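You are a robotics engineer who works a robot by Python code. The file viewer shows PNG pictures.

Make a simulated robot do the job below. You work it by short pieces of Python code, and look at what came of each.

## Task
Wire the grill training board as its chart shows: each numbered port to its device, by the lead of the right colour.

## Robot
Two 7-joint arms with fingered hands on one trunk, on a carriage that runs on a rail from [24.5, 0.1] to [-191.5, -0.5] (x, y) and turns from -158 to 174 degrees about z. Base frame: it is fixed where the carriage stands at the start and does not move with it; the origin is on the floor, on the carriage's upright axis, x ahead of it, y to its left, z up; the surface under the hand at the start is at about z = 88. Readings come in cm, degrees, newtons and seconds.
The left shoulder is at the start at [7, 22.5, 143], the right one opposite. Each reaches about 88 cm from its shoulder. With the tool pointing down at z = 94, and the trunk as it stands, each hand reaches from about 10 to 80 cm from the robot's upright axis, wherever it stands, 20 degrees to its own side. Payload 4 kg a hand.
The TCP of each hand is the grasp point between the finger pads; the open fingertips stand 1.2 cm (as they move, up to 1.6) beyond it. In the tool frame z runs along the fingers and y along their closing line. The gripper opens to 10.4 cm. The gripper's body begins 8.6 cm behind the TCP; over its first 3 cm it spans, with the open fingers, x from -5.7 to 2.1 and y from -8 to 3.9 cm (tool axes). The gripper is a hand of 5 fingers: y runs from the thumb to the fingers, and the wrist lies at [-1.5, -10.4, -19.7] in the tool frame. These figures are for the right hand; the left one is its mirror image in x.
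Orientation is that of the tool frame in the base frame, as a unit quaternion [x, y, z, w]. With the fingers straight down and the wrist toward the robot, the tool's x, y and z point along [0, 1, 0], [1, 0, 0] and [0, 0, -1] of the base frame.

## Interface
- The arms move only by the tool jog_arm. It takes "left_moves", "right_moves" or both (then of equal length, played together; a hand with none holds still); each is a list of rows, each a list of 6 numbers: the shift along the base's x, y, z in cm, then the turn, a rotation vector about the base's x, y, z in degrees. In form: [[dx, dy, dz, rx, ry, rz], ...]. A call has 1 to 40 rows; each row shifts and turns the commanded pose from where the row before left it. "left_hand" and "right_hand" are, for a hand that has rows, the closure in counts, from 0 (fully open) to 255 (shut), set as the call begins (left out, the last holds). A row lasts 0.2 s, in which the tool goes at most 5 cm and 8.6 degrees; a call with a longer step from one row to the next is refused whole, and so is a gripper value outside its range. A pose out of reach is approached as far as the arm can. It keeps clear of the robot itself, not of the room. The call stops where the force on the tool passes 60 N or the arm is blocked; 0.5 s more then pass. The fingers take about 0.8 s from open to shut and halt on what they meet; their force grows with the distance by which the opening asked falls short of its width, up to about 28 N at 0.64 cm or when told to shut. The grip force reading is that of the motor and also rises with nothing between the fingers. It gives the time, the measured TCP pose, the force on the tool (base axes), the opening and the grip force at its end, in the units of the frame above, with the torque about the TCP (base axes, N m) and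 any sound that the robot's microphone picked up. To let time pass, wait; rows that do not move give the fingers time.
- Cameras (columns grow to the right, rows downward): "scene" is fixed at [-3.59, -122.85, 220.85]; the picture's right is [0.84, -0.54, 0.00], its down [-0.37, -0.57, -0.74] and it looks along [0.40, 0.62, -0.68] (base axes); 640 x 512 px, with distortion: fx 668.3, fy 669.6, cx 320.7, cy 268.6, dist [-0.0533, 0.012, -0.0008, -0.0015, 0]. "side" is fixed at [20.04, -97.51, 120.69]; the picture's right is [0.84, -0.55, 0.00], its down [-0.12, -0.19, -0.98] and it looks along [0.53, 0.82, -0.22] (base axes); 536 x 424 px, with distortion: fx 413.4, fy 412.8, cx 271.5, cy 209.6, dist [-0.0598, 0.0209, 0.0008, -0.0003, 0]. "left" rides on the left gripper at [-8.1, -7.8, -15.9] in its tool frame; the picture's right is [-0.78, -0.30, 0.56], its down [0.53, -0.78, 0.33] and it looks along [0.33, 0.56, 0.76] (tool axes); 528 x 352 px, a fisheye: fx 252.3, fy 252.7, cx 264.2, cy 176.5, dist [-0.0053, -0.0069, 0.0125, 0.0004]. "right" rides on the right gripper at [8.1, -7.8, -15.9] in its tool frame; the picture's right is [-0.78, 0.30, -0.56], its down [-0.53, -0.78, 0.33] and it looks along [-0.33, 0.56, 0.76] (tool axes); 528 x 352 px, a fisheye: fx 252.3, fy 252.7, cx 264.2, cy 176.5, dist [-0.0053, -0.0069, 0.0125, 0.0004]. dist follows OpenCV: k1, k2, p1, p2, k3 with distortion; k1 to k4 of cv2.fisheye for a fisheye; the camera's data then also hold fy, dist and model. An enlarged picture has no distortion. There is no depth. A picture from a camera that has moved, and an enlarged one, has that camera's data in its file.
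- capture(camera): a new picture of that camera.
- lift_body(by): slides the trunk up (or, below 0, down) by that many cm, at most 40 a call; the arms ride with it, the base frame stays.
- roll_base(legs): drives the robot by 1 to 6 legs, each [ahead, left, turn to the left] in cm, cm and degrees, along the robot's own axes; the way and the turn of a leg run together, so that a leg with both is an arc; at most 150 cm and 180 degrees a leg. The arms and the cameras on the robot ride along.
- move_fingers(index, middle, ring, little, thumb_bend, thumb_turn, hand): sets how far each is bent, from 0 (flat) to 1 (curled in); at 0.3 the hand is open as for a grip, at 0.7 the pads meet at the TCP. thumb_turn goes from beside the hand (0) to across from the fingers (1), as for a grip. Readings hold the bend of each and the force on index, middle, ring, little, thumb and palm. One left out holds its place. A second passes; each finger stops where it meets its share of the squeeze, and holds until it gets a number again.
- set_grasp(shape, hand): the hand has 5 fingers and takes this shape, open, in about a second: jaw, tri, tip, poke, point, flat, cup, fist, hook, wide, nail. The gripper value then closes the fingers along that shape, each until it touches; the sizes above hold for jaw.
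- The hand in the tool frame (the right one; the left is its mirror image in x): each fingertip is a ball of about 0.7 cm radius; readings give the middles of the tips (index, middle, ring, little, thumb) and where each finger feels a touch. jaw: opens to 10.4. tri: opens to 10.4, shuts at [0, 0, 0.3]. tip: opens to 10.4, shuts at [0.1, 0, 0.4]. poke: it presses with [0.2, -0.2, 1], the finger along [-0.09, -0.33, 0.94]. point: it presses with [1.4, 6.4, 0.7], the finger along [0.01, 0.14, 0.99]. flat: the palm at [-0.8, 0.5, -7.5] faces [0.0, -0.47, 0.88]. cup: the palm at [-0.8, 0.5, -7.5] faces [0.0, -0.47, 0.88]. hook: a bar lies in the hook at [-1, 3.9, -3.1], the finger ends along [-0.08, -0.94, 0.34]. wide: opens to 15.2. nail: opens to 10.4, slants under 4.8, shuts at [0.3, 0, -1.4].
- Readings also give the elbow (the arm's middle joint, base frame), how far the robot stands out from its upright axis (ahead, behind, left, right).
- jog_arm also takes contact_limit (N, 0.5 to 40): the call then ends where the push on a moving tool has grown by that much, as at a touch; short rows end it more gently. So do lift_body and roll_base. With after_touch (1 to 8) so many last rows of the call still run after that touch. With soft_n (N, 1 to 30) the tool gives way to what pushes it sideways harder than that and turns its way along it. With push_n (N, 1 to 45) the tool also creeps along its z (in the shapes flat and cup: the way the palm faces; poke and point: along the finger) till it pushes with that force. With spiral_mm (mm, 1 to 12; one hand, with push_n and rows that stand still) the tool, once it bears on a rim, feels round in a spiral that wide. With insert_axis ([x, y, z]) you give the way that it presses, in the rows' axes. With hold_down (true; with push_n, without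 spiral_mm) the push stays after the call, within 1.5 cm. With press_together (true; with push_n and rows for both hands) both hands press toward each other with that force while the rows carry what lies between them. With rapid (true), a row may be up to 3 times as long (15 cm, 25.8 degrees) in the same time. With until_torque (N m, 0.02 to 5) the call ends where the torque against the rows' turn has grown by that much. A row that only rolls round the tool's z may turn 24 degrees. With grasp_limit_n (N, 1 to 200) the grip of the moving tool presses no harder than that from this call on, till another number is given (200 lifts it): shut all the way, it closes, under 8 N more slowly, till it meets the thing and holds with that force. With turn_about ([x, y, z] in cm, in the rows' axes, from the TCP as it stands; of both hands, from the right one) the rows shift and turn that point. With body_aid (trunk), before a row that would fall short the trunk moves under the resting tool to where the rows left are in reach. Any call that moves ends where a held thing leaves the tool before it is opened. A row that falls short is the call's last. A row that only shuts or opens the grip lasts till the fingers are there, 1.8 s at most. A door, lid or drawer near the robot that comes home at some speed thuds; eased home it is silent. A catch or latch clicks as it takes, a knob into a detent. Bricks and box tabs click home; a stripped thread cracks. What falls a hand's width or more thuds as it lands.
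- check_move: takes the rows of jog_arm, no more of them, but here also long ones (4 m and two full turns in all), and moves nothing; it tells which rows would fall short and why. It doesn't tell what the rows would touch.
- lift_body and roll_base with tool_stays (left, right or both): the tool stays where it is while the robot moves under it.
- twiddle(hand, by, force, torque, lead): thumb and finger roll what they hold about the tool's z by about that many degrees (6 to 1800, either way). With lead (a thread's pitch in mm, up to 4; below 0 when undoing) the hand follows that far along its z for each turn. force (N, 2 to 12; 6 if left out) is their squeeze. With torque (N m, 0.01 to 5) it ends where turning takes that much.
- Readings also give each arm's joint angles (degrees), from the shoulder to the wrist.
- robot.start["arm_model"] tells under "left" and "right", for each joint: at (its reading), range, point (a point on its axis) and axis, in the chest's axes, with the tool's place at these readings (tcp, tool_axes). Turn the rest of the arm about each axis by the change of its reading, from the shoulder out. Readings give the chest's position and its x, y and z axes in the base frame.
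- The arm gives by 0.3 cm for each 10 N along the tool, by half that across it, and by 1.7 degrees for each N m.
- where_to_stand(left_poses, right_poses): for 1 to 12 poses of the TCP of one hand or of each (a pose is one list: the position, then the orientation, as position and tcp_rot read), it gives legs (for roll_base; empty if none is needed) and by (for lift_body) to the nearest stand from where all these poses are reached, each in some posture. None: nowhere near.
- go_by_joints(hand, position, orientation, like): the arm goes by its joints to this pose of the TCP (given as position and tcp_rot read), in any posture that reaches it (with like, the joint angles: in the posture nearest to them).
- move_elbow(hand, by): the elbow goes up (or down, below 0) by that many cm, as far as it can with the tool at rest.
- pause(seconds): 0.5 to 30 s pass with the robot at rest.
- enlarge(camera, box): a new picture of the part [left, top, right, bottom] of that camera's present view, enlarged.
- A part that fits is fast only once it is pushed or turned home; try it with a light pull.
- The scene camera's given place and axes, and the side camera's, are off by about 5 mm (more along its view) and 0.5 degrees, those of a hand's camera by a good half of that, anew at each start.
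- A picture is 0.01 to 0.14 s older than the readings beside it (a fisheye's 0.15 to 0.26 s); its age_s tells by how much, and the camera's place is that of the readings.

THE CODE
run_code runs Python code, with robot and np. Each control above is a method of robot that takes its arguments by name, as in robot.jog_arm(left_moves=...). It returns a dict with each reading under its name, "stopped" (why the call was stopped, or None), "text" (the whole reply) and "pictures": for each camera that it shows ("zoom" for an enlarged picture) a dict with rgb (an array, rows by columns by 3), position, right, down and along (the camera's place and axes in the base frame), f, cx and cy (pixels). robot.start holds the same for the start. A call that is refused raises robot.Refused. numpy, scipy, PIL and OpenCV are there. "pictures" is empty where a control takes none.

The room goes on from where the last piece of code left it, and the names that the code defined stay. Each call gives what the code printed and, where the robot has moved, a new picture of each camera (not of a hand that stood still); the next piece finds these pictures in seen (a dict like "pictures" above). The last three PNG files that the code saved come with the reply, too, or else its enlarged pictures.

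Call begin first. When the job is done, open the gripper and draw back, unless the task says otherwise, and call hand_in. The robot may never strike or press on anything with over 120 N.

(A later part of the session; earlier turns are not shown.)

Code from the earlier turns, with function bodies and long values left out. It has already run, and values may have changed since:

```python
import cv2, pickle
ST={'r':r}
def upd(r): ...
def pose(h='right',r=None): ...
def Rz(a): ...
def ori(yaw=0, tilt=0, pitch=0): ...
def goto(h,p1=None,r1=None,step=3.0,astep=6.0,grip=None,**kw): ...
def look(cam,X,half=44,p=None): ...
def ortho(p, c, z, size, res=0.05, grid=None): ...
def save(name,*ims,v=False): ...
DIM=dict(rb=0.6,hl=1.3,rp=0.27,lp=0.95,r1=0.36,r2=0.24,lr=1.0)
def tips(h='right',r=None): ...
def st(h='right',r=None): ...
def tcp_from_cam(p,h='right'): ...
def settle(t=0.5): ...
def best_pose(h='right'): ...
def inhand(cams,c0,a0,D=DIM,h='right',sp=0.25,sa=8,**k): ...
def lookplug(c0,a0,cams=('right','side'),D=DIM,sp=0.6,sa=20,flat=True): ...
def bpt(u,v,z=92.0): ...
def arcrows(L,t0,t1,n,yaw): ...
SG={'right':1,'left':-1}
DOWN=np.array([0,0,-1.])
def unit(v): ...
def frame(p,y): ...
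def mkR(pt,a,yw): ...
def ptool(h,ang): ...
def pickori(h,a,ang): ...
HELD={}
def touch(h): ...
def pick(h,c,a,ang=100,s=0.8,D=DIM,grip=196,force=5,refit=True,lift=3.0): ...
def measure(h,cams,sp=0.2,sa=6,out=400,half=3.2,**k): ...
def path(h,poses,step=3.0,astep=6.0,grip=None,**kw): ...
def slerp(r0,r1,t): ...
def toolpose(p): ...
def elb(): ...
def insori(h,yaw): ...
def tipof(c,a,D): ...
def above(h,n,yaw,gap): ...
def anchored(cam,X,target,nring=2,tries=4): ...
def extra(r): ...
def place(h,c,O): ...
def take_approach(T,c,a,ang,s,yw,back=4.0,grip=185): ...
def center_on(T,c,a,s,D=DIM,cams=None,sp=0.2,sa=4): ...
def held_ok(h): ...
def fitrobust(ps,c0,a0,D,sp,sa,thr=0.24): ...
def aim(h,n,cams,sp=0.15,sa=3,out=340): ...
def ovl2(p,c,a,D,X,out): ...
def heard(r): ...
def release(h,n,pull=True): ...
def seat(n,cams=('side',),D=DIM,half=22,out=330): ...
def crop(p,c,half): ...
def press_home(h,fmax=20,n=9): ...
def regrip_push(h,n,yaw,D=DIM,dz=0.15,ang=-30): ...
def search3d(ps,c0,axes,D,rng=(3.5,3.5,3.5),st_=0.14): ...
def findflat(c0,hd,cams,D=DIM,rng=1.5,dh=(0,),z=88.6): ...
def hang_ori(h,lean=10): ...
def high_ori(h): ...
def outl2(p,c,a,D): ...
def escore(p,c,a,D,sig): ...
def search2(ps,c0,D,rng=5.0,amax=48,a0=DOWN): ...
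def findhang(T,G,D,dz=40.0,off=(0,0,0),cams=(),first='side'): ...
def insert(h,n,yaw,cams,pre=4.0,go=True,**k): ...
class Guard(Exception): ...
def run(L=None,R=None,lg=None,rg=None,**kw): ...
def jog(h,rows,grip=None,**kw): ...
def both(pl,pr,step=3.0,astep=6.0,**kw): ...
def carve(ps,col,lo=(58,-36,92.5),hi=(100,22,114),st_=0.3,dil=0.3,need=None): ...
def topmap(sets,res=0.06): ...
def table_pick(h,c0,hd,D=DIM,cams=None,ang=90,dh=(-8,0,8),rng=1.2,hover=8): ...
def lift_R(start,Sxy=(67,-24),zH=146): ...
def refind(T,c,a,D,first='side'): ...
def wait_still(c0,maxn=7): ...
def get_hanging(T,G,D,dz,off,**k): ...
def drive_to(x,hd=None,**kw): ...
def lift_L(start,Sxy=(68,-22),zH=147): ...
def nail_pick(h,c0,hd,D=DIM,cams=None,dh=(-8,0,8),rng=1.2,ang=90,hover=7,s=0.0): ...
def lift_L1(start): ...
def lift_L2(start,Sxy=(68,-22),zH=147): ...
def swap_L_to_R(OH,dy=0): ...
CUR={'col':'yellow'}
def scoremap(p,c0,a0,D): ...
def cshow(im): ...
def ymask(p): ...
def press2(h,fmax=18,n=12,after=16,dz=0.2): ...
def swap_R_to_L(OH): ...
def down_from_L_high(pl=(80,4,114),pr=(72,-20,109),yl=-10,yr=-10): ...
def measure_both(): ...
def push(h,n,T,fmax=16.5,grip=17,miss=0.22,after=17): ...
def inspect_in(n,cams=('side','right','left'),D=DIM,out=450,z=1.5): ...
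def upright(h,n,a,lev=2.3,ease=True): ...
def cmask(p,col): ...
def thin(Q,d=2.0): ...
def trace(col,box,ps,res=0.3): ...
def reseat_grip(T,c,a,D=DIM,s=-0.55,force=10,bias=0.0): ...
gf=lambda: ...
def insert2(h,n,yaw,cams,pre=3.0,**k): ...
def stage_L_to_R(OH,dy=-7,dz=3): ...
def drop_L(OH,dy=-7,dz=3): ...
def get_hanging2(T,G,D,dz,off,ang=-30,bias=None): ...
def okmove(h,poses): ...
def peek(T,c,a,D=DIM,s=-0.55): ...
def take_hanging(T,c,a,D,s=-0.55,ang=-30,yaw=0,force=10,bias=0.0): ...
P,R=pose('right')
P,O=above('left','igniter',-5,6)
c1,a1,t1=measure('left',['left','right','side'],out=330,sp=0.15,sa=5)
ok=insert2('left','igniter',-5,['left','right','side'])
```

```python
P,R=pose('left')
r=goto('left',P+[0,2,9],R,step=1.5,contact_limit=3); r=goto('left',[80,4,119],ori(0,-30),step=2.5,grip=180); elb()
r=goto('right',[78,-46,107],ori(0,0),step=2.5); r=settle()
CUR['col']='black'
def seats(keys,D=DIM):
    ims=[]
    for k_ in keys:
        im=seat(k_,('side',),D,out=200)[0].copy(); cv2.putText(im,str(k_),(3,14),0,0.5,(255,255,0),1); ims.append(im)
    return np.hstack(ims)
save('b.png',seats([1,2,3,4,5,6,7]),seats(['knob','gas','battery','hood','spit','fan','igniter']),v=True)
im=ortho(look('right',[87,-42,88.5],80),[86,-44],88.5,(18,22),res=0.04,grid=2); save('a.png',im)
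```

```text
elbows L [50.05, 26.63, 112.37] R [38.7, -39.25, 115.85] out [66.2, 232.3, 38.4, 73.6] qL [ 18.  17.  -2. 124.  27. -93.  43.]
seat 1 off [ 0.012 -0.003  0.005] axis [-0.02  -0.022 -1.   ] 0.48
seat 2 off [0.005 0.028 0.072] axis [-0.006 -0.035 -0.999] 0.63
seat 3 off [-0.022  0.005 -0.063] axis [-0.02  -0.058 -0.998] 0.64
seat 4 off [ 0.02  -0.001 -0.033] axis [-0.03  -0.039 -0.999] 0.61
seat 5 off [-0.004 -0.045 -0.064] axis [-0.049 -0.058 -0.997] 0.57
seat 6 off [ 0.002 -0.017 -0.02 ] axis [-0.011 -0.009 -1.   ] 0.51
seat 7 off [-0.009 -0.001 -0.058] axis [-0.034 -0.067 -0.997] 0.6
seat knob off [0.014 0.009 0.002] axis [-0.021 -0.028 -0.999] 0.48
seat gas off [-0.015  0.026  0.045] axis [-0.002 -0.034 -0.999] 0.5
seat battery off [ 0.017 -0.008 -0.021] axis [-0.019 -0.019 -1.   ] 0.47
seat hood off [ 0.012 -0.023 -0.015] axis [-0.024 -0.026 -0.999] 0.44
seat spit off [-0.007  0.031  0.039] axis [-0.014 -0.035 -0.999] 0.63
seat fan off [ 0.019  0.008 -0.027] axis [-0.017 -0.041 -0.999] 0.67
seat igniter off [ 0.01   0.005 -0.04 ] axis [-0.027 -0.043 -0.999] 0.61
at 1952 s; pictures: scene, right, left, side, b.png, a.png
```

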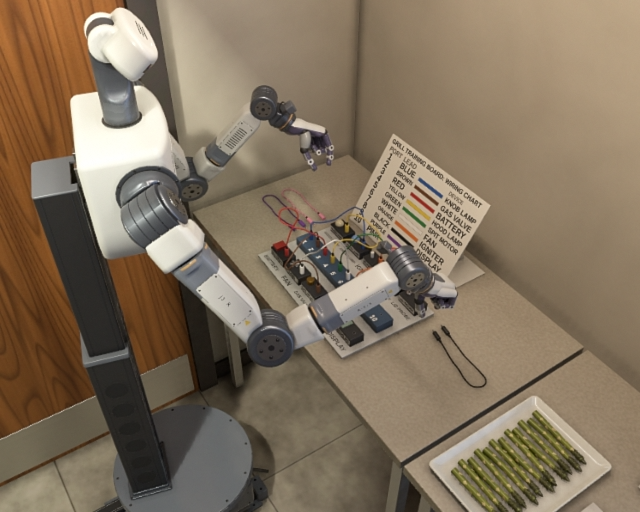

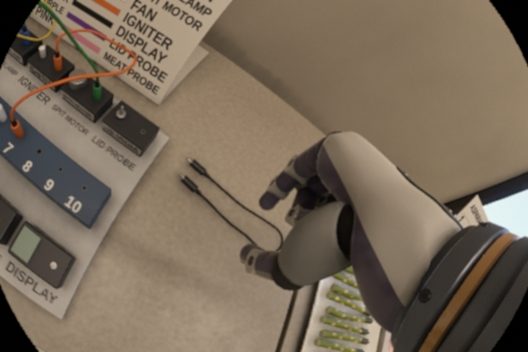

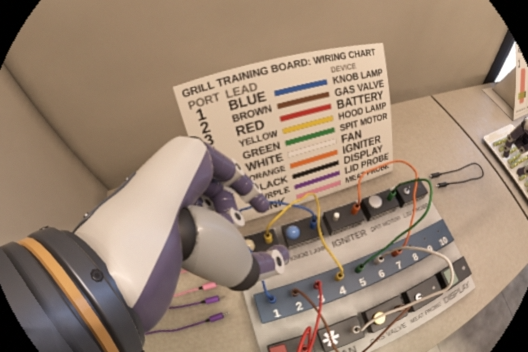

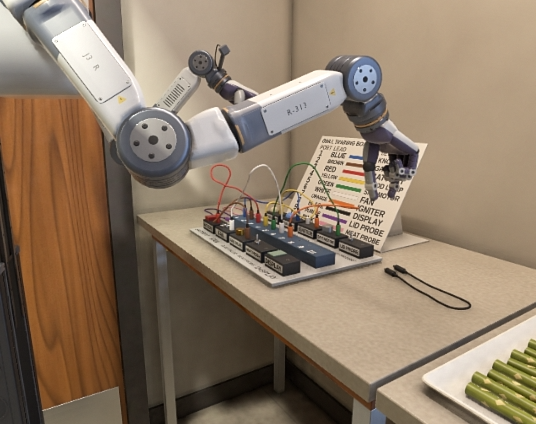

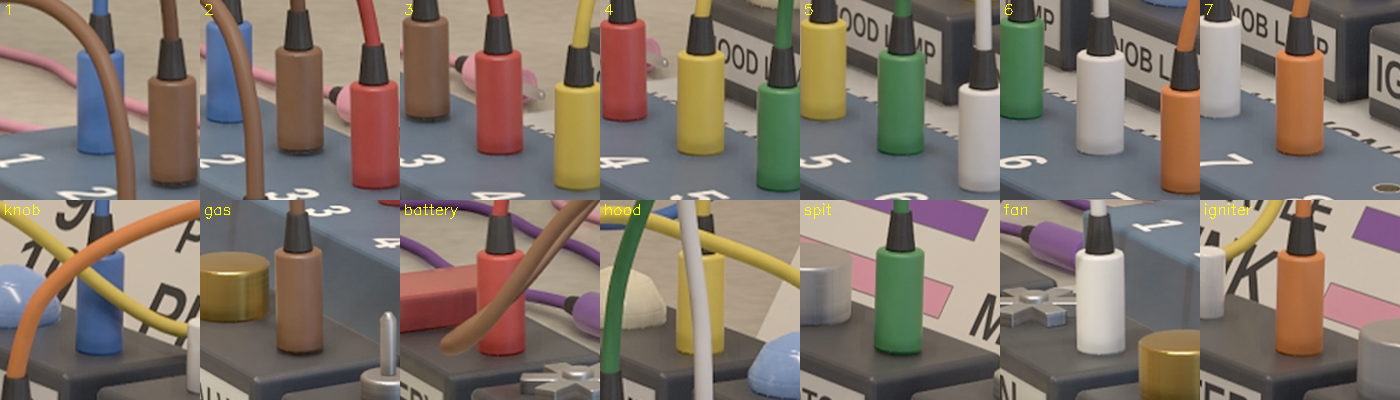

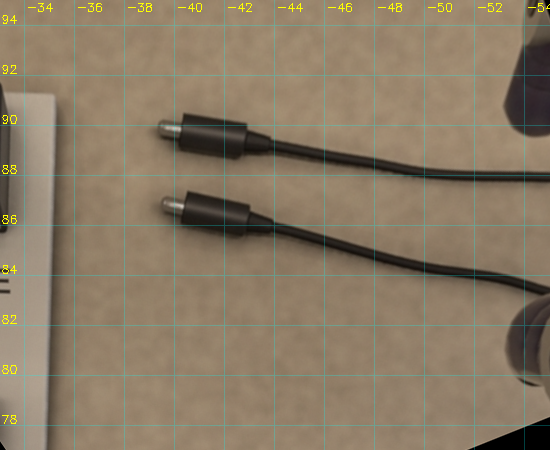

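```python
O=pickori('right',Rz(79).apply([1,0,0]),90); print(okmove('right',[([86.5,-44.6,96.6],O),([86.5,-41.6,88.9],O)]))
c0=np.array([86.5,-41.65]); r=goto('right',np.r_[c0,96.6]-O.apply([3,0,0]),O,grip=205); r=settle()
c,a,t=findflat(c0,79,['right','side'],DIM,rng=1.0,dh=(-6,0,6)); save('a.png',*t)
ok=pick('right',c,a,90,s=0.0,D=DIM,grip=205,force=5,refit=True,lift=1.0); print(ok)
if ok:
    P,R=pose('right'); O2=Rz(12)*R
    r=goto('right',[81.5,-43,P[2]],O2,step=0.8,astep=3); r=jog('right',[[0,0,-0.2,0,0,0]]*6,contact_limit=2); st('right')
    r=jog('right',[[0]*6]*3,grip=195); r=jog('right',[[0,0,1.2,0,0,0]]*4); HELD.pop('right',None)
```

```text
ok
plug [ 86.383 -41.683  88.6  ] heading 77.7 score 0.58
refit [ 86.321 -41.831  88.6  ] 77.8 0.5
STOPPED: stopped in row 6 (right hand): the force on the tool changed by as much as was asked; the commanded pose now l
right p [86.43, -41.86, 89.26] F [-0.5, 0.0, 0.6] w 2.2 gf 0.0 ff [0.0, 0.0, 0.0, 0.0, 0.1, 0.0] tips [0.04 1.55 0.27] [ 0.06 -1.86  0.21] q [ 40.   7. -10.  37.  13. -40.  -2.]
right p [86.41, -41.87, 89.29] F [0.15, -0.04, 1.12] w 0.67 gf 5.1 ff [5.3, 0.0, 0.1, 0.0, 4.8, 0.1] tips [0.11 1.05 0.37] [-0.05 -1.23  0.29] q [ 40.   7. -10.  37.  13. -40.  -2.]
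[[0.12, 0.62, 0.59], None, None, None, [0.07, -0.74, 0.49]]
right p [86.44, -41.74, 90.3] F [-0.17, -0.24, -0.09] w 0.61 gf 4.7 ff [4.8, 0.0, 0.1, 0.1, 4.5, 0.0] tips [0.11 1.05 0.37] [-0.05 -1.23  0.29] q [ 39.   7. -10.  41.  12. -43.  -2.]
True
right p [81.41, -43.01, 89.31] F [0.4, -0.5, 1.7] w 0.8 gf 4.5 ff [6.4, 0.0, 0.1, 0.0, 4.9, 0.0] tips [0.11 1.05 0.37] [ 0.16 -1.2   0.17] q [ 31.  13. -10.  52.  29. -46. -20.]
at 1968 s; pictures: scene, right, side, a.png
```

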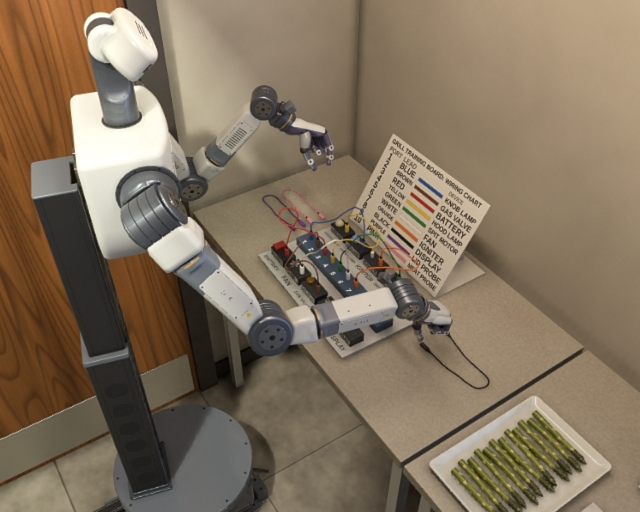

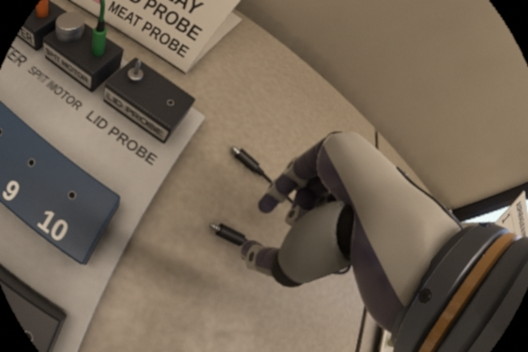

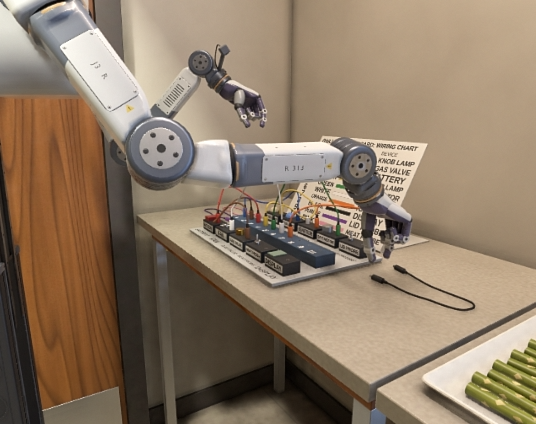

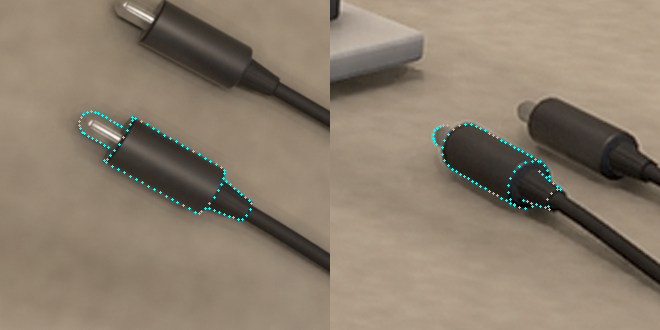

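```python
ok=nail_pick('right',np.array([81.3,-43.0]),95,DIM,dh=(-16,-8,0,8,16),rng=1.8,gr=198); print(ok); elb()
if ok:
    OH=hang_ori('right'); O0=pose('right')[1]
    W=[([81,-47,107],slerp(O0,Rz(-20)*OH,0.35)),([83,-45,128],Rz(-25)*OH),([80,-42,149],Rz(-10)*OH)]
    o=okmove('right',W); print(o)
    if o=='ok': r=path('right',W,step=2.0,astep=5); r=settle(); st('right'); print(touch('right')); elb()
```

```text
plug [ 81.147 -42.988  88.6  ] heading 93.5 score 0.49
tips [ 0.27  1.92 -1.38] [ 0.25 -1.98 -1.52] 2.38
refit [ 81.133 -42.836  88.6  ] 0.44 [-0.145  0.083 -2.208]
STOPPED: stopped in row 7 (right hand): the force on the tool changed by as much as was asked; the commanded pose now l
right p [81.44, -43.12, 87.41] F [-0.2, 0.1, 1.4] w 2.28 gf 0.0 ff [1.8, 0.1, 0.0, 0.0, 0.1, 0.0] tips [ 0.27  1.92 -1.38] [ 0.31 -1.9  -1.41] q [ 33.  13. -10.  45.  36. -44. -30.]
right p [81.43, -43.1, 87.41] F [-0.31, 0.75, 2.21] w 2.34 gf 0.1 ff [2.8, 0.1, 0.0, 0.0, 0.0, 0.0] tips [ 0.2   1.94 -1.45] [ 0.17 -2.   -1.54] q [ 33.  13. -10.  45.  36. -44. -30.]
right p [81.35, -43.03, 87.31] F [0.58, -0.04, 2.44] w 0.83 gf 4.9 ff [6.3, 0.0, 0.0, 0.1, 4.9, 0.0] tips [ 0.4   0.97 -1.4 ] [ 0.16 -1.26 -1.46] q [ 33.  13. -10.  45.  36. -43. -30.]
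[[0.41, 0.71, -1.23], None, None, None, [0.16, -0.84, -1.46]]
right p [81.32, -43.17, 90.36] F [0.04, -0.19, -0.18] w 0.75 gf 4.7 ff [3.9, 0.1, 0.0, 0.0, 3.9, 0.0] tips [ 0.3   0.97 -1.41] [ 0.16 -1.26 -1.46] q [ 31.  15. -10.  53.  34. -49. -26.]
[[0.32, 0.54, -1.25], None, None, None, [0.15, -0.88, -1.36]]
plug [ 80.91  -42.884  91.445] [-0.069  0.998 -0.006] score 0.45 [0.44] in tool [ 0.282 -0.312 -1.222] [ 1.    -0.006  0.01 ] angle 89.4
True
elbows L [50.05, 26.63, 112.37] R [41.14, -36.12, 115.71] out [72.0, 232.3, 38.4, 73.6] qL [ 18.  17.  -2. 124.  27. -93.  43.]
ok
right p [80.13, -41.97, 149.0] F [-0.19, 0.02, 0.08] w 0.74 gf 4.8 ff [3.7, 0.0, 0.0, 0.0, 3.7, 0.0] tips [ 0.3  1.  -1.4] [ 0.16 -1.26 -1.46] q [ 62.  21.  16.  72.  76. -94.  40.]
[[0.22, 0.47, -1.26], None, None, None, [0.23, -0.87, -1.37]]
elbows L [50.19, 26.21, 112.27] R [49.24, -43.01, 129.23] out [71.0, 232.3, 38.4, 73.6] qL [ 18.  17.  -2. 124.  27. -93.  43.]
at 1990 s; pictures: scene, right, side, a.png
```

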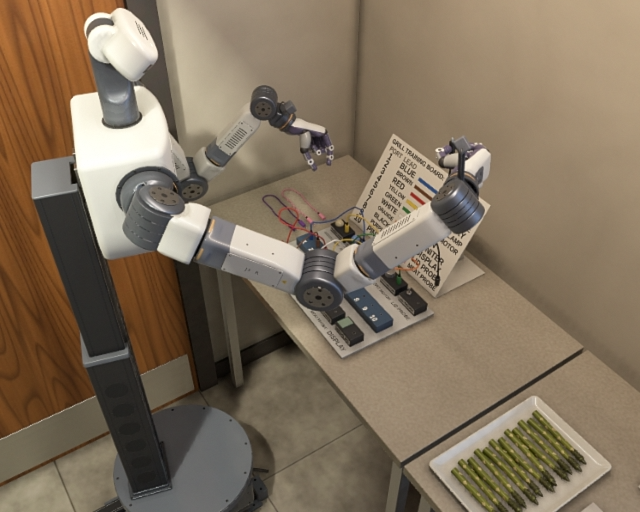

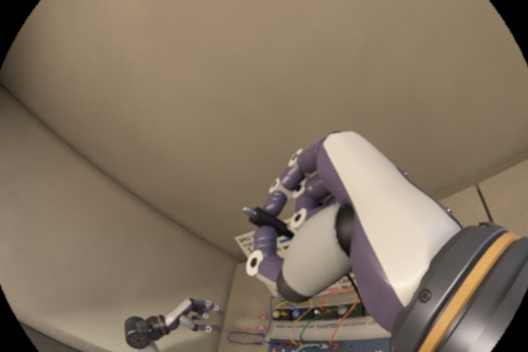

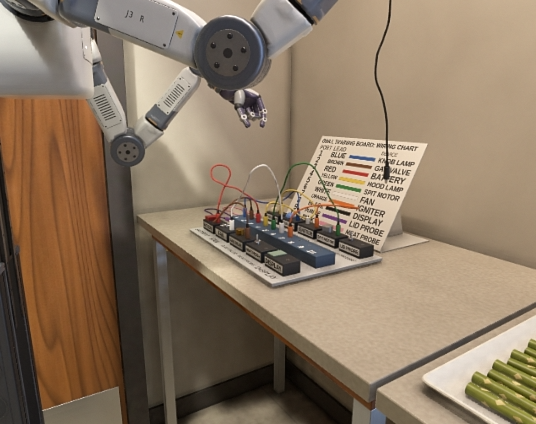

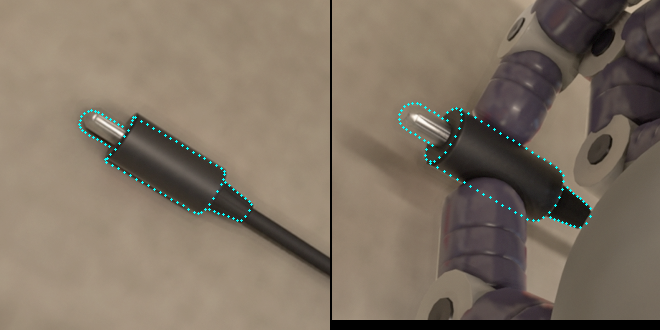

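```python
P,O,u=take_approach('left',np.array([67,-38.5,110]),DOWN,-30,-0.55,Rz(-12).apply([1,0,0]))
o=okmove('left',[([68,-22,115],ori(-10,-30)),(P-3.5*u,O),(P,O)]); print(o)
r=path('right',[([67,-36.5,149.5],OH)],step=1.0); st('right')
r=path('left',[([72,-10,119],ori(-5,-30)),([67,-26,113],ori(-12,-30))],grip=180); elb(); r=settle(2)
def get_hanging2(T,G,D,dz,off,ang=-30,bias=None,yaw=0):
    wait_still(pose(G)[0]+[0,0,-dz]+np.array(off,float))
    c,a,ok,t=findhang(T,G,D,dz=dz,off=off)
    if not ok: settle(3); c,a,ok,t=findhang(T,G,D,dz=dz,off=off)
    ST['hang']=(c,a); lean=Rz(yaw).apply([0,-SG[T],0]); kink=np.degrees(np.arcsin(a@lean)); print('kink toward the hand %.0f'%kink)
    if kink>21: ok=False
    if ok: ok,t2=take_hanging(T,c,a,D,ang=ang,yaw=yaw,bias=(0.08 if T=='left' else 0.0) if bias is None else bias); t=t+t2
    save('a.png',*t); return ok
if o=='ok': ok=get_hanging2('left','right',DIM,39.3,(0,-2,0),yaw=-12); print(ok); elb(); gf()
```

```text
ok
right p [67.0, -36.59, 149.47] F [0.5, 0.8, 0.6] w 0.74 gf 5.1 ff [3.7, 0.1, 0.1, 0.1, 3.6, 0.0] tips [ 0.3  1.  -1.4] [ 0.16 -1.26 -1.46] q [ 48.  28.  16.  97.  97. -97.  55.]
elbows L [55.74, 15.67, 115.04] R [43.18, -45.56, 124.58] out [57.6, 232.3, 30.5, 73.6] qL [ 34.   4. -57. 107.   7. -81.  78.]
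still [0]
search [ 67.418 -38.333 110.232] [ 0.002 -0.003 -1.   ] 0.66 rel [  0.548  -1.763 -39.138]
hang [ 67.399 -38.339 110.216] [ 0.001  0.014 -1.   ] [0.68, 0.62]
kink toward the hand 1
err tool [-0.133 -0.01   0.004] outward 0.12 score 0.48
err tool [ 0.084 -0.066 -0.046] outward -0.10 score 0.42
other hand gf 5.9
left p [67.5, -38.24, 111.23] F [0.16, 0.11, -0.01] w 1.06 gf 10.0 ff [8.2, 0.0, 0.0, 0.1, 8.3, 0.1] tips [-0.14  1.13  0.41] [-0.03 -1.15  0.24] q [ 55.  -8. -78.  80.  17. -70.  98.]
[[-0.09, 0.72, 0.24], None, None, None, [-0.06, -0.54, 0.36]]
err tool [ 0.046  0.083 -0.025] outward -0.05 score 0.35
True
elbows L [61.24, 6.39, 123.87] R [42.74, -45.5, 124.37] out [57.6, 232.3, 28.7, 73.6] qL [ 55.  -8. -78.  80.  17. -70.  98.]
gf L 10.1 R 4.7
at 2020 s; pictures: scene, right, left, side, a.png
```

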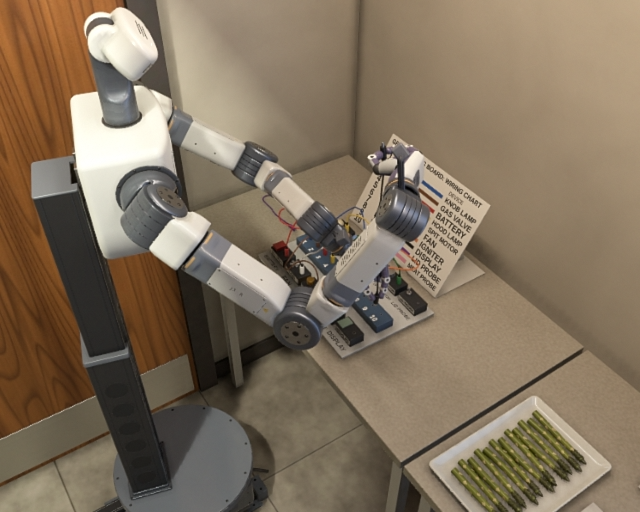

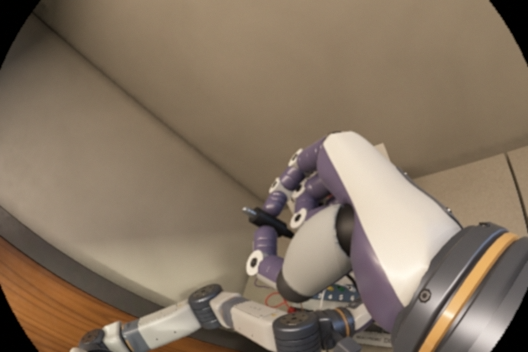

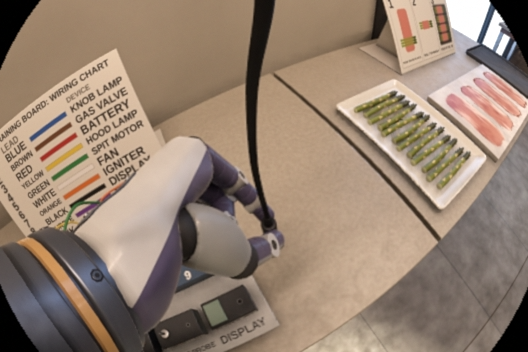

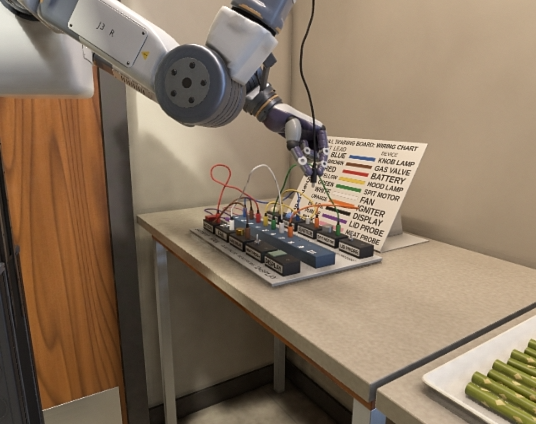

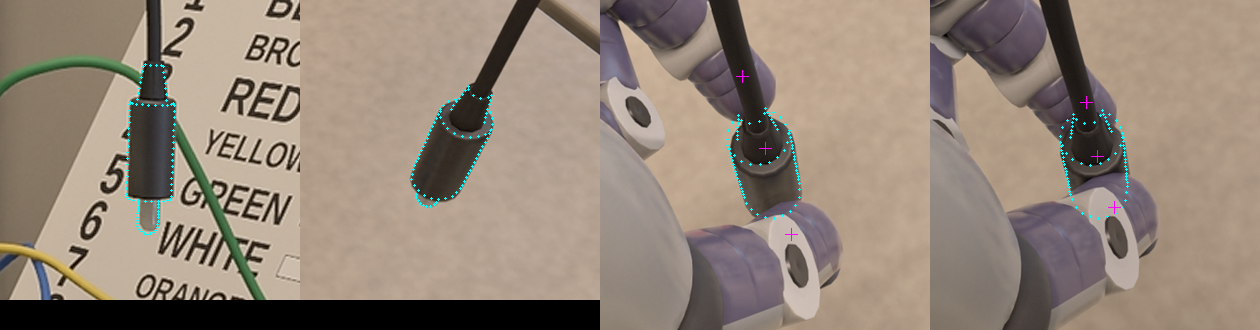

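```python
r=jog('right',[[0,0,-1,0,0,0]]*2)
c1,a1,t=measure('left',['left','side'],out=330,sp=0.15,sa=4); save('b.png',*t)
OL=high_ori('left'); O0=pose('left')[1]; dy=-17
WL=[([68,-14+dy,115],slerp(O0,OL,0.2)),([69,-11+dy,121],slerp(O0,OL,0.5)),([71,-12+dy,133],OL),([71,-17+dy,143],OL)]
WR=[([67,-26+dy,143],OH),([67,-30+dy,135],OH),([67,-32+dy,126],OH),([66,-25+dy,121.5],OH)]
o1,o2=okmove('left',WL),okmove('right',WR); print(o1,o2)
if o1=='ok' and o2=='ok':
    for a_,b_ in zip(WL,WR): r=both(a_,b_,step=2.0,astep=5); gf()
    elb(); r=jog('right',[[0]*6]*4,grip=150); HELD.pop('right')
    r=goto('right',[66,-31+dy,120],OH); r=upd(robot.set_grasp(shape='tip',hand='right'))
    r=path('right',[([66,-30+dy,109],ori(0,30))],grip=180); r=upd(robot.move_elbow(hand='right',by=-8)); r=settle(4); gf()
    ok=get_hanging2('right','left',DIM,35.5,(-6,0,0)); print(ok); elb(); gf()
```

```text
plug [ 67.333 -38.429 110.34 ] [-0.046  0.005 -0.999] score 0.49 [0.34, 0.63] in tool [ 0.259 -0.141  0.758] [ 0.487 -0.041  0.873] angle 29.1
ok ok
gf L 10.3 R 4.2
gf L 9.5 R 4.9
gf L 9.7 R 5.2
gf L 9.9 R 4.7
elbows L [64.88, 7.82, 156.43] R [32.65, -41.23, 114.62] out [58.2, 232.3, 28.4, 73.6] qL [114.  -4. -91.  91.  52. -66.  13.]
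gf L 9.5 R 0.2
still [0]
search [ 64.449 -34.694 107.965] [-0.076 -0.323 -0.943] 0.47 rel [ -6.691  -0.544 -35.025]
hang [ 64.502 -34.701 107.884] [-0.068 -0.339 -0.938] [0.44, 0.5]
kink toward the hand 20
err tool [0.101 0.077 0.038] outward 0.11 score 0.54
err tool [ 0.073 -0.052  0.038] outward 0.08 score 0.47
err tool [-0.012  0.035  0.076] outward 0.03 score 0.48
other hand gf 9.7
right p [64.69, -34.43, 108.82] F [-0.11, -0.31, 0.1] w 0.54 gf 10.0 ff [10.1, 0.0, 0.0, 0.0, 10.1, 0.0] tips [0.05 1.01 0.35] [-0.02 -1.1   0.29] q [ 10.  13.   5. 118.  29. -96.  -2.]
[[0.0, 0.72, 0.41], None, None, None, [0.01, -0.45, 0.33]]
err tool [0.044 0.179 0.072] outward 0.07 score 0.33
True
elbows L [64.97, 7.79, 156.11] R [29.75, -32.81, 110.44] out [56.2, 232.3, 28.4, 73.6] qL [114.  -4. -91.  91.  52. -66.  13.]
gf L 9.4 R 10.6
at 2056 s; pictures: scene, right, left, side, b.png, a.png
```

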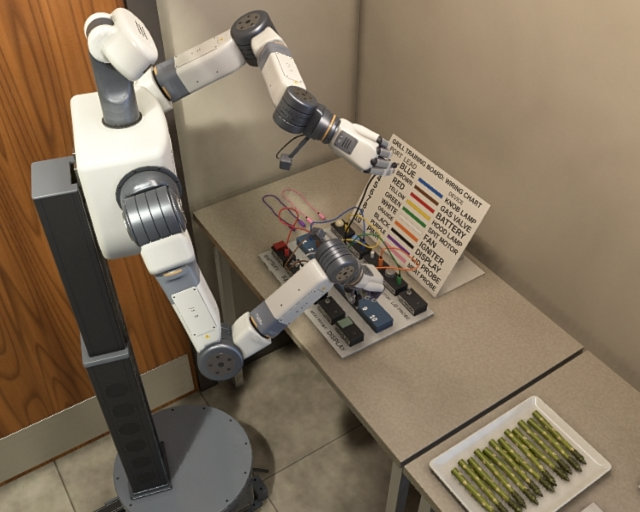

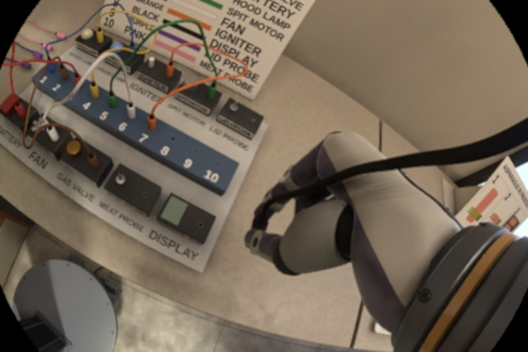

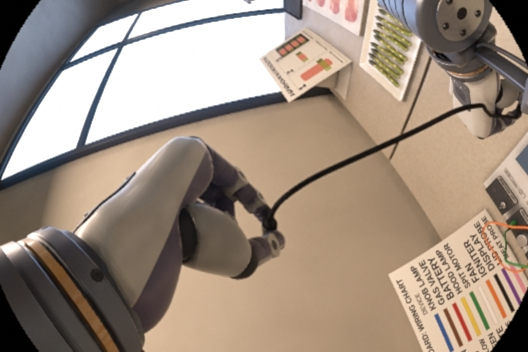

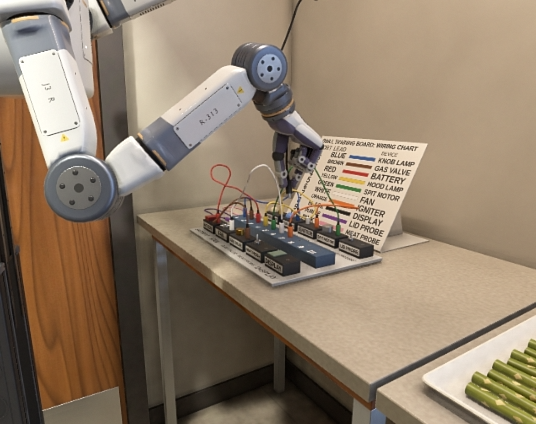

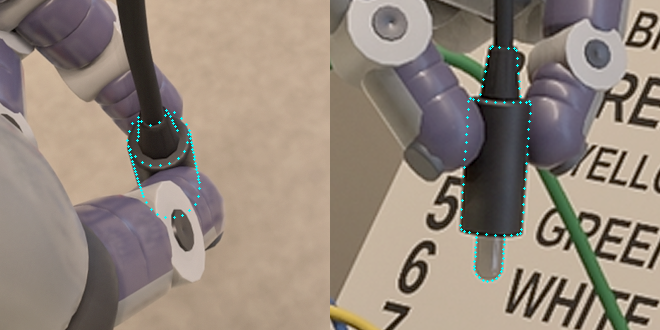

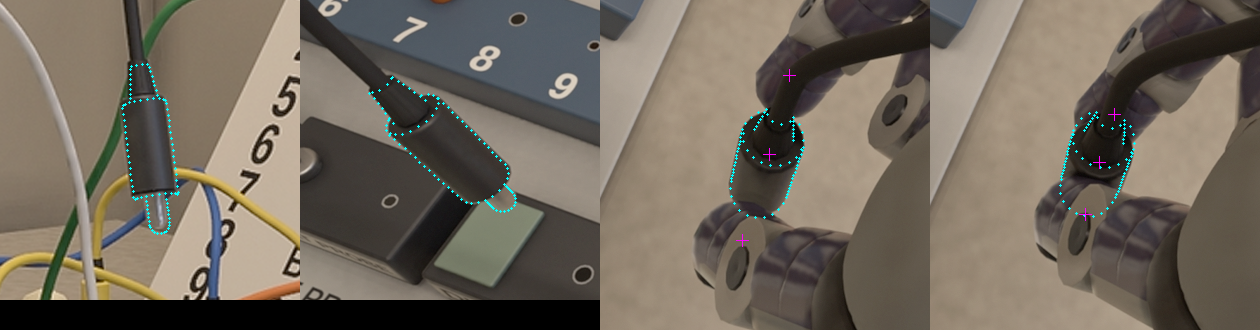

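```python
r=jog('left',[[0,0,-1,0,0,0]]*3)
r=upd(robot.move_elbow(hand='left',by=-15)); elb()
r=both(([71,-22,130],insori('left',-50)),([68,-37,109],insori('right',0)),step=2.0,astep=5); elb(); gf()
r=upd(robot.move_elbow(hand='left',by=-20)); elb()
r=both(([72,-12,119],insori('left',-10)),([71,-34,108],insori('right',0)),step=2.0,astep=5); elb(); gf(); r=settle(0.8)
measure_both()
```

```text
elbows L [66.47, 4.95, 140.34] R [29.76, -32.88, 110.54] out [56.1, 232.3, 28.8, 73.6] qL [ 85.  -8. -69.  93.  28. -83.  -6.]
elbows L [67.57, 20.05, 129.19] R [32.0, -33.36, 110.83] out [58.7, 232.3, 38.0, 73.6] qL [ 64.  17. -50. 102.  66. -76.  43.]
gf L 10.1 R 10.3
elbows L [59.12, 8.15, 120.7] R [31.96, -33.4, 111.05] out [58.7, 232.3, 28.6, 73.6] qL [  46.   -9.  -21.  101.   40. -102.   23.]
elbows L [53.79, 23.13, 113.59] R [32.57, -33.4, 111.09] out [59.9, 232.3, 37.1, 73.6] qL [ 27.  15. -34. 125.  16. -90.  62.]
gf L 10.6 R 9.6
plug [ 72.12  -11.891 118.109] [ 0.039  0.09  -0.995] score 0.29 [0.32, 0.57, 0.02] in tool [ 0.459 -0.247  0.732] [ 0.571 -0.021  0.821] angle 34.8
plug [ 71.156 -33.548 107.237] [ 0.042  0.036 -0.998] score 0.37 [0.22, 0.53, 0.42] in tool [-0.098  0.089  0.95 ] [-0.448 -0.003  0.894] angle -26.6
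left p [72.19, -12.07, 119.1] F [-0.08, 0.04, -0.27] w 1.1 gf 10.0 ff [8.7, 0.0, 0.0, 0.1, 8.7, 0.0] tips [-0.11  1.02  0.24] [-0.03 -1.15  0.24] q [ 27.  15. -35. 125.  17. -90.  62.]
right p [71.04, -33.97, 108.18] F [0.02, -0.1, 0.04] w 0.53 gf 10.1 ff [10.0, 0.0, 0.0, 0.0, 10.1, 0.1] tips [0.05 1.01 0.35] [-0.02 -1.1   0.29] q [ 15.  13.   8. 101.  48. -85.  -5.]
at 2070 s; pictures: scene, right, left, side, a.png
```

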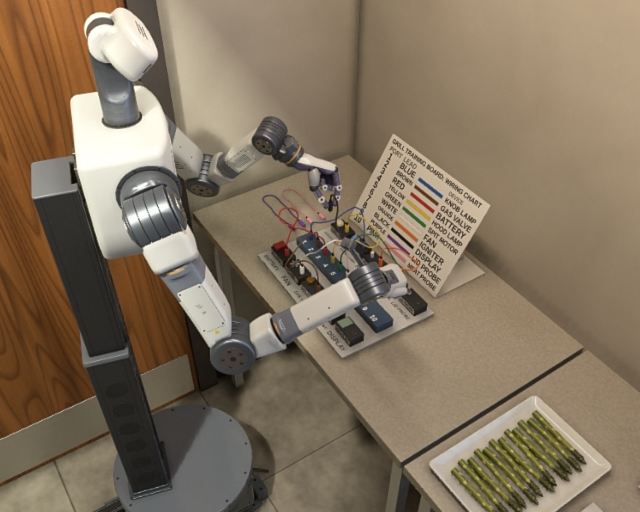

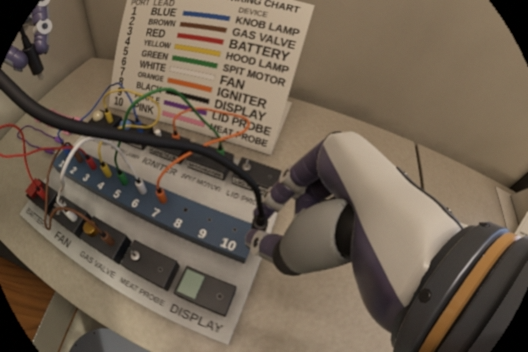

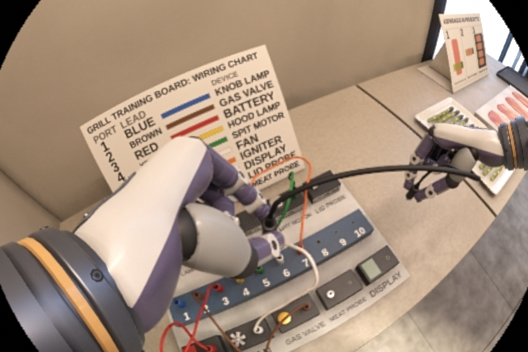

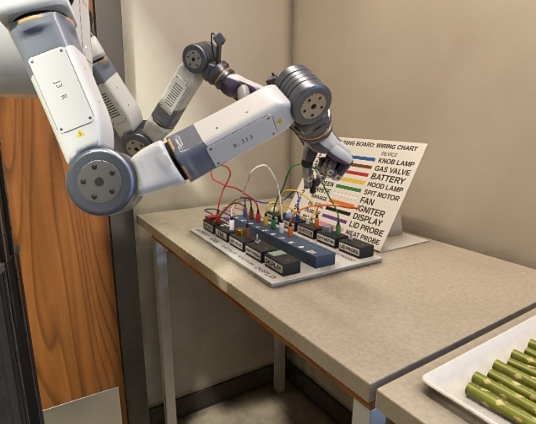

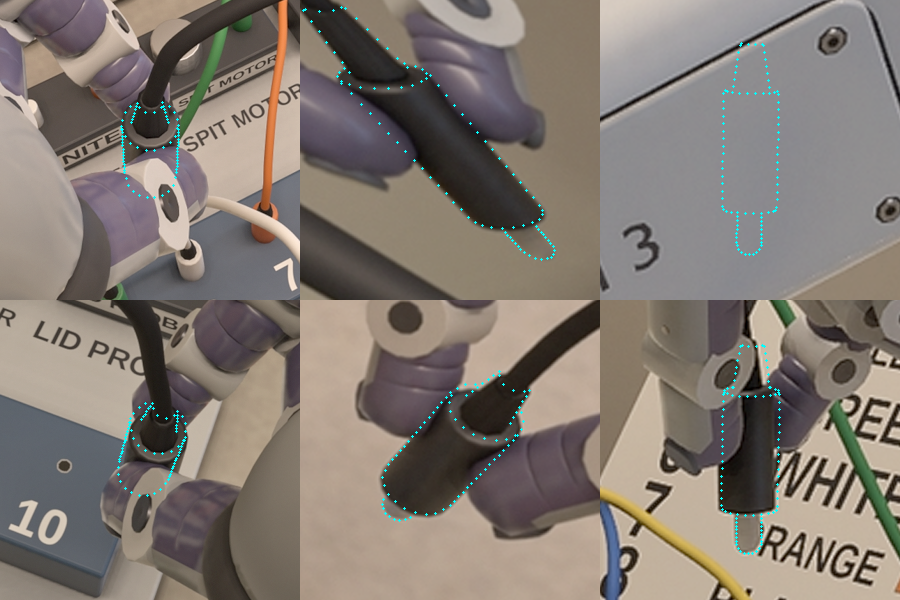

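```python
r=both(([72,-8,117],insori('left',-10)),([75,-28,102],insori('right',-8)),step=1.5,contact_limit=3); gf()
P,O=above('right',8,-8,3.0); r=goto('right',P,O,step=1.2,contact_limit=3); r=settle(); st('right'); st('left')
c2,a2,t3=measure('right',['right','left','side'],out=330,sp=0.15,sa=5,nstart=8); save('b.png',*t3)
ok=insert2('right',8,-8,['right','left','side']); print(ok); gf()
```

```text
gf L 10.1 R 10.0
right p [76.67, -22.28, 98.13] F [-0.25, -0.16, 0.32] w 0.53 gf 9.2 ff [10.0, 0.0, 0.1, 0.0, 10.1, 0.1] tips [0.05 1.01 0.35] [-0.02 -1.1   0.29] q [ 15.  12. -18.  91.  32. -59.  18.]
left p [71.93, -7.95, 116.9] F [0.12, -0.15, -0.09] w 0.96 gf 10.1 ff [8.7, 0.0, 0.1, 0.0, 8.8, 0.0] tips [-0.07  1.17  0.32] [-0.01 -1.13  0.34] q [ 18.  22. -28. 128.  25. -81.  60.]
plug [ 76.587 -22.018  97.306] [-0.091 -0.007 -0.996] score 0.30 [0.28, 0.29, 0.34] in tool [-0.212 -0.039  0.876] [-0.468 -0.087  0.88 ] angle -28.0
tip-socket [ 0.098 -0.033  0.907] axis [ 0.105 -0.004 -0.994] scores [0.05, 0.37, 0.49] anch [0, 1, 1]
tip-socket [0.04  0.072 1.011] axis [ 0.025  0.002 -1.   ] scores [0.12, 0.32, 0.47] anch [0, 1, 1]
0.05:0.2 0.14:1.5 0.31:3.0 0.33:4.3 0.41:7.0 0.46:8.0 0.59:10.3 1.00:10.6*snap 1.07:9.4(0.9,0.9) 1.12:12.2 0.92:16.1(-2.0,0.4) 0.93:17.4(-1.6,-0.3)
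pull [1.34, 1.79, 0.24] []
right p [76.4, -26.3, 99.12] F [0.3, -0.4, 0.1] w 2.08 gf 0.1 ff [0.1, 0.0, 0.1, 0.0, 0.1, 0.0] tips [0.04 1.79 0.41] [-0.12 -1.84  0.29] q [ 17.  17. -17.  90.  39. -60.  16.]
seat 8 off [-0.016 -0.015 -0.059] axis [-0.019 -0.031 -0.999] 0.64
True
gf L 9.9 R 0.1
at 2099 s; pictures: scene, right, left, side, b.png, a.png
```

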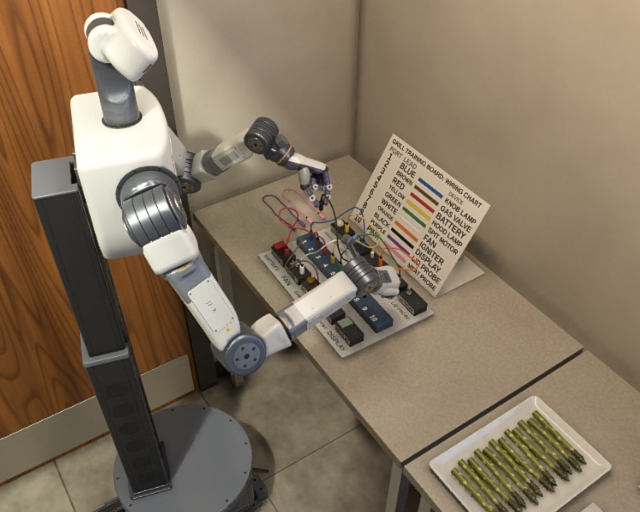

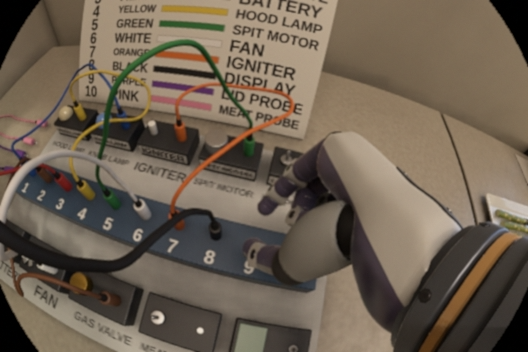

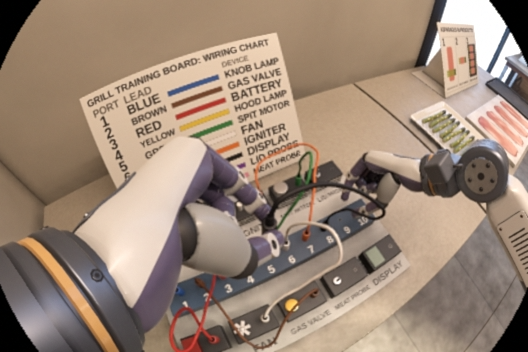

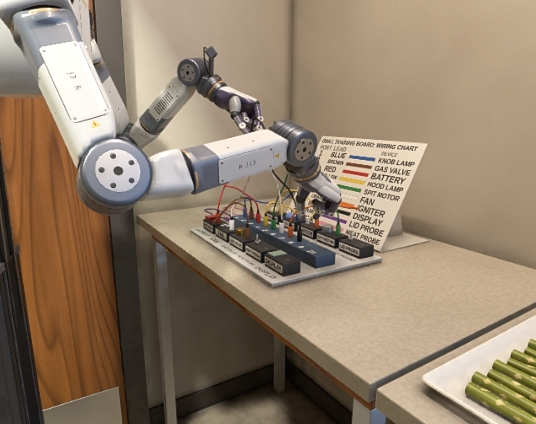

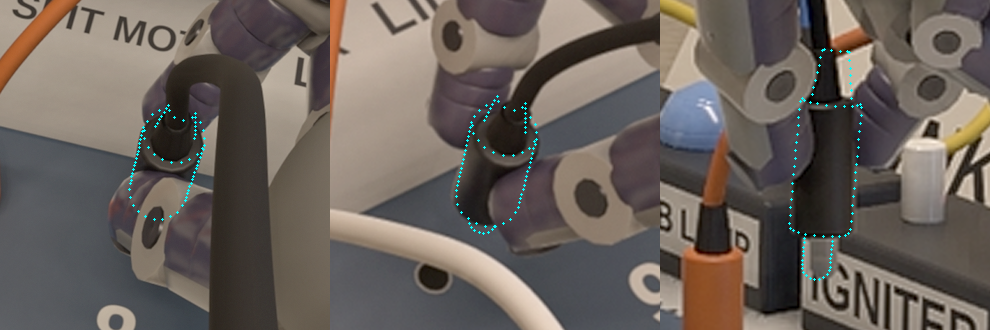

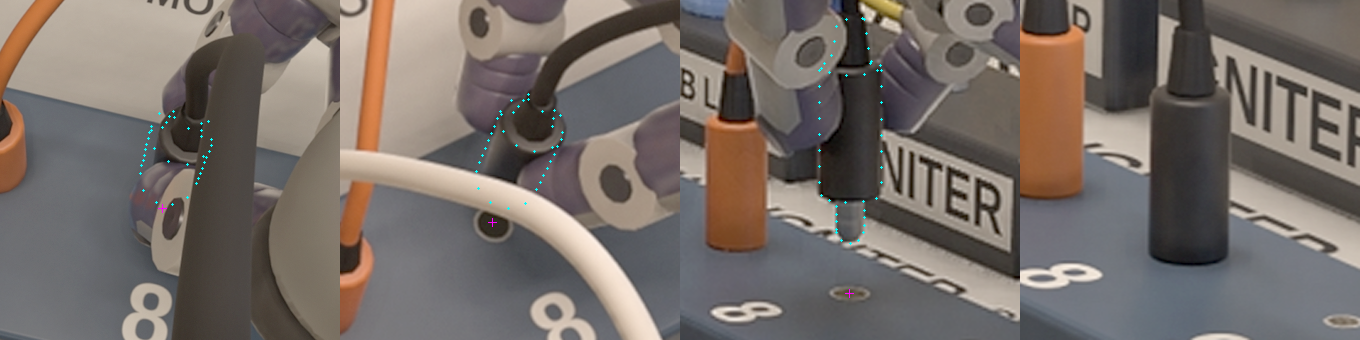

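```python
P,R=pose('right')
r=path('right',[(P+[0,-9,2],R),([79,-48,108],ori(35,25))],step=1.5,grip=180,contact_limit=3); r=upd(robot.move_elbow(hand='right',by=-8)); elb()
P,O=above('left','display',0,7)
W=[([68,-22,117],O),(P+[-1,0,7],O),(P,O)]; print(okmove('left',W+[(P-[0,0,8],O)]))
r=path('left',W,step=1.5,contact_limit=2.5); r=settle(); st('left'); elb()
c1,a1,t1=measure('left',['left','right','side'],out=330,sp=0.15,sa=5)
save('a.png',*t1); save('b.png',look('side',[72,-26,102],55)['rgb'],look('right',[72,-26,100],100)['rgb'])
```

```text
elbows L [50.52, 28.28, 113.19] R [50.57, -43.41, 133.15] out [74.0, 232.3, 41.6, 73.6] qL [ 18.  22. -28. 128.  25. -81.  60.]
ok
left p [67.03, -31.26, 102.35] F [0.0, 0.12, 0.08] w 1.02 gf 9.7 ff [8.8, 0.0, 0.1, 0.0, 8.7, 0.0] tips [-0.13  1.03  0.31] [-0.11 -1.06  0.29] q [ 32.  -1. -70.  88.  -9. -68. 103.]
elbows L [53.29, 12.81, 114.36] R [50.63, -43.57, 132.74] out [74.0, 232.3, 28.5, 73.6] qL [ 32.  -1. -70.  88.  -9. -68. 103.]
plug [ 66.891 -31.409 101.524] [-0.074 -0.025 -0.997] score 0.35 [0.33, 0.25, 0.51] in tool [ 0.343 -0.28   0.754] [ 0.548 -0.094  0.831] angle 33.4
at 2127 s; pictures: scene, right, left, side, a.png, b.png
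```

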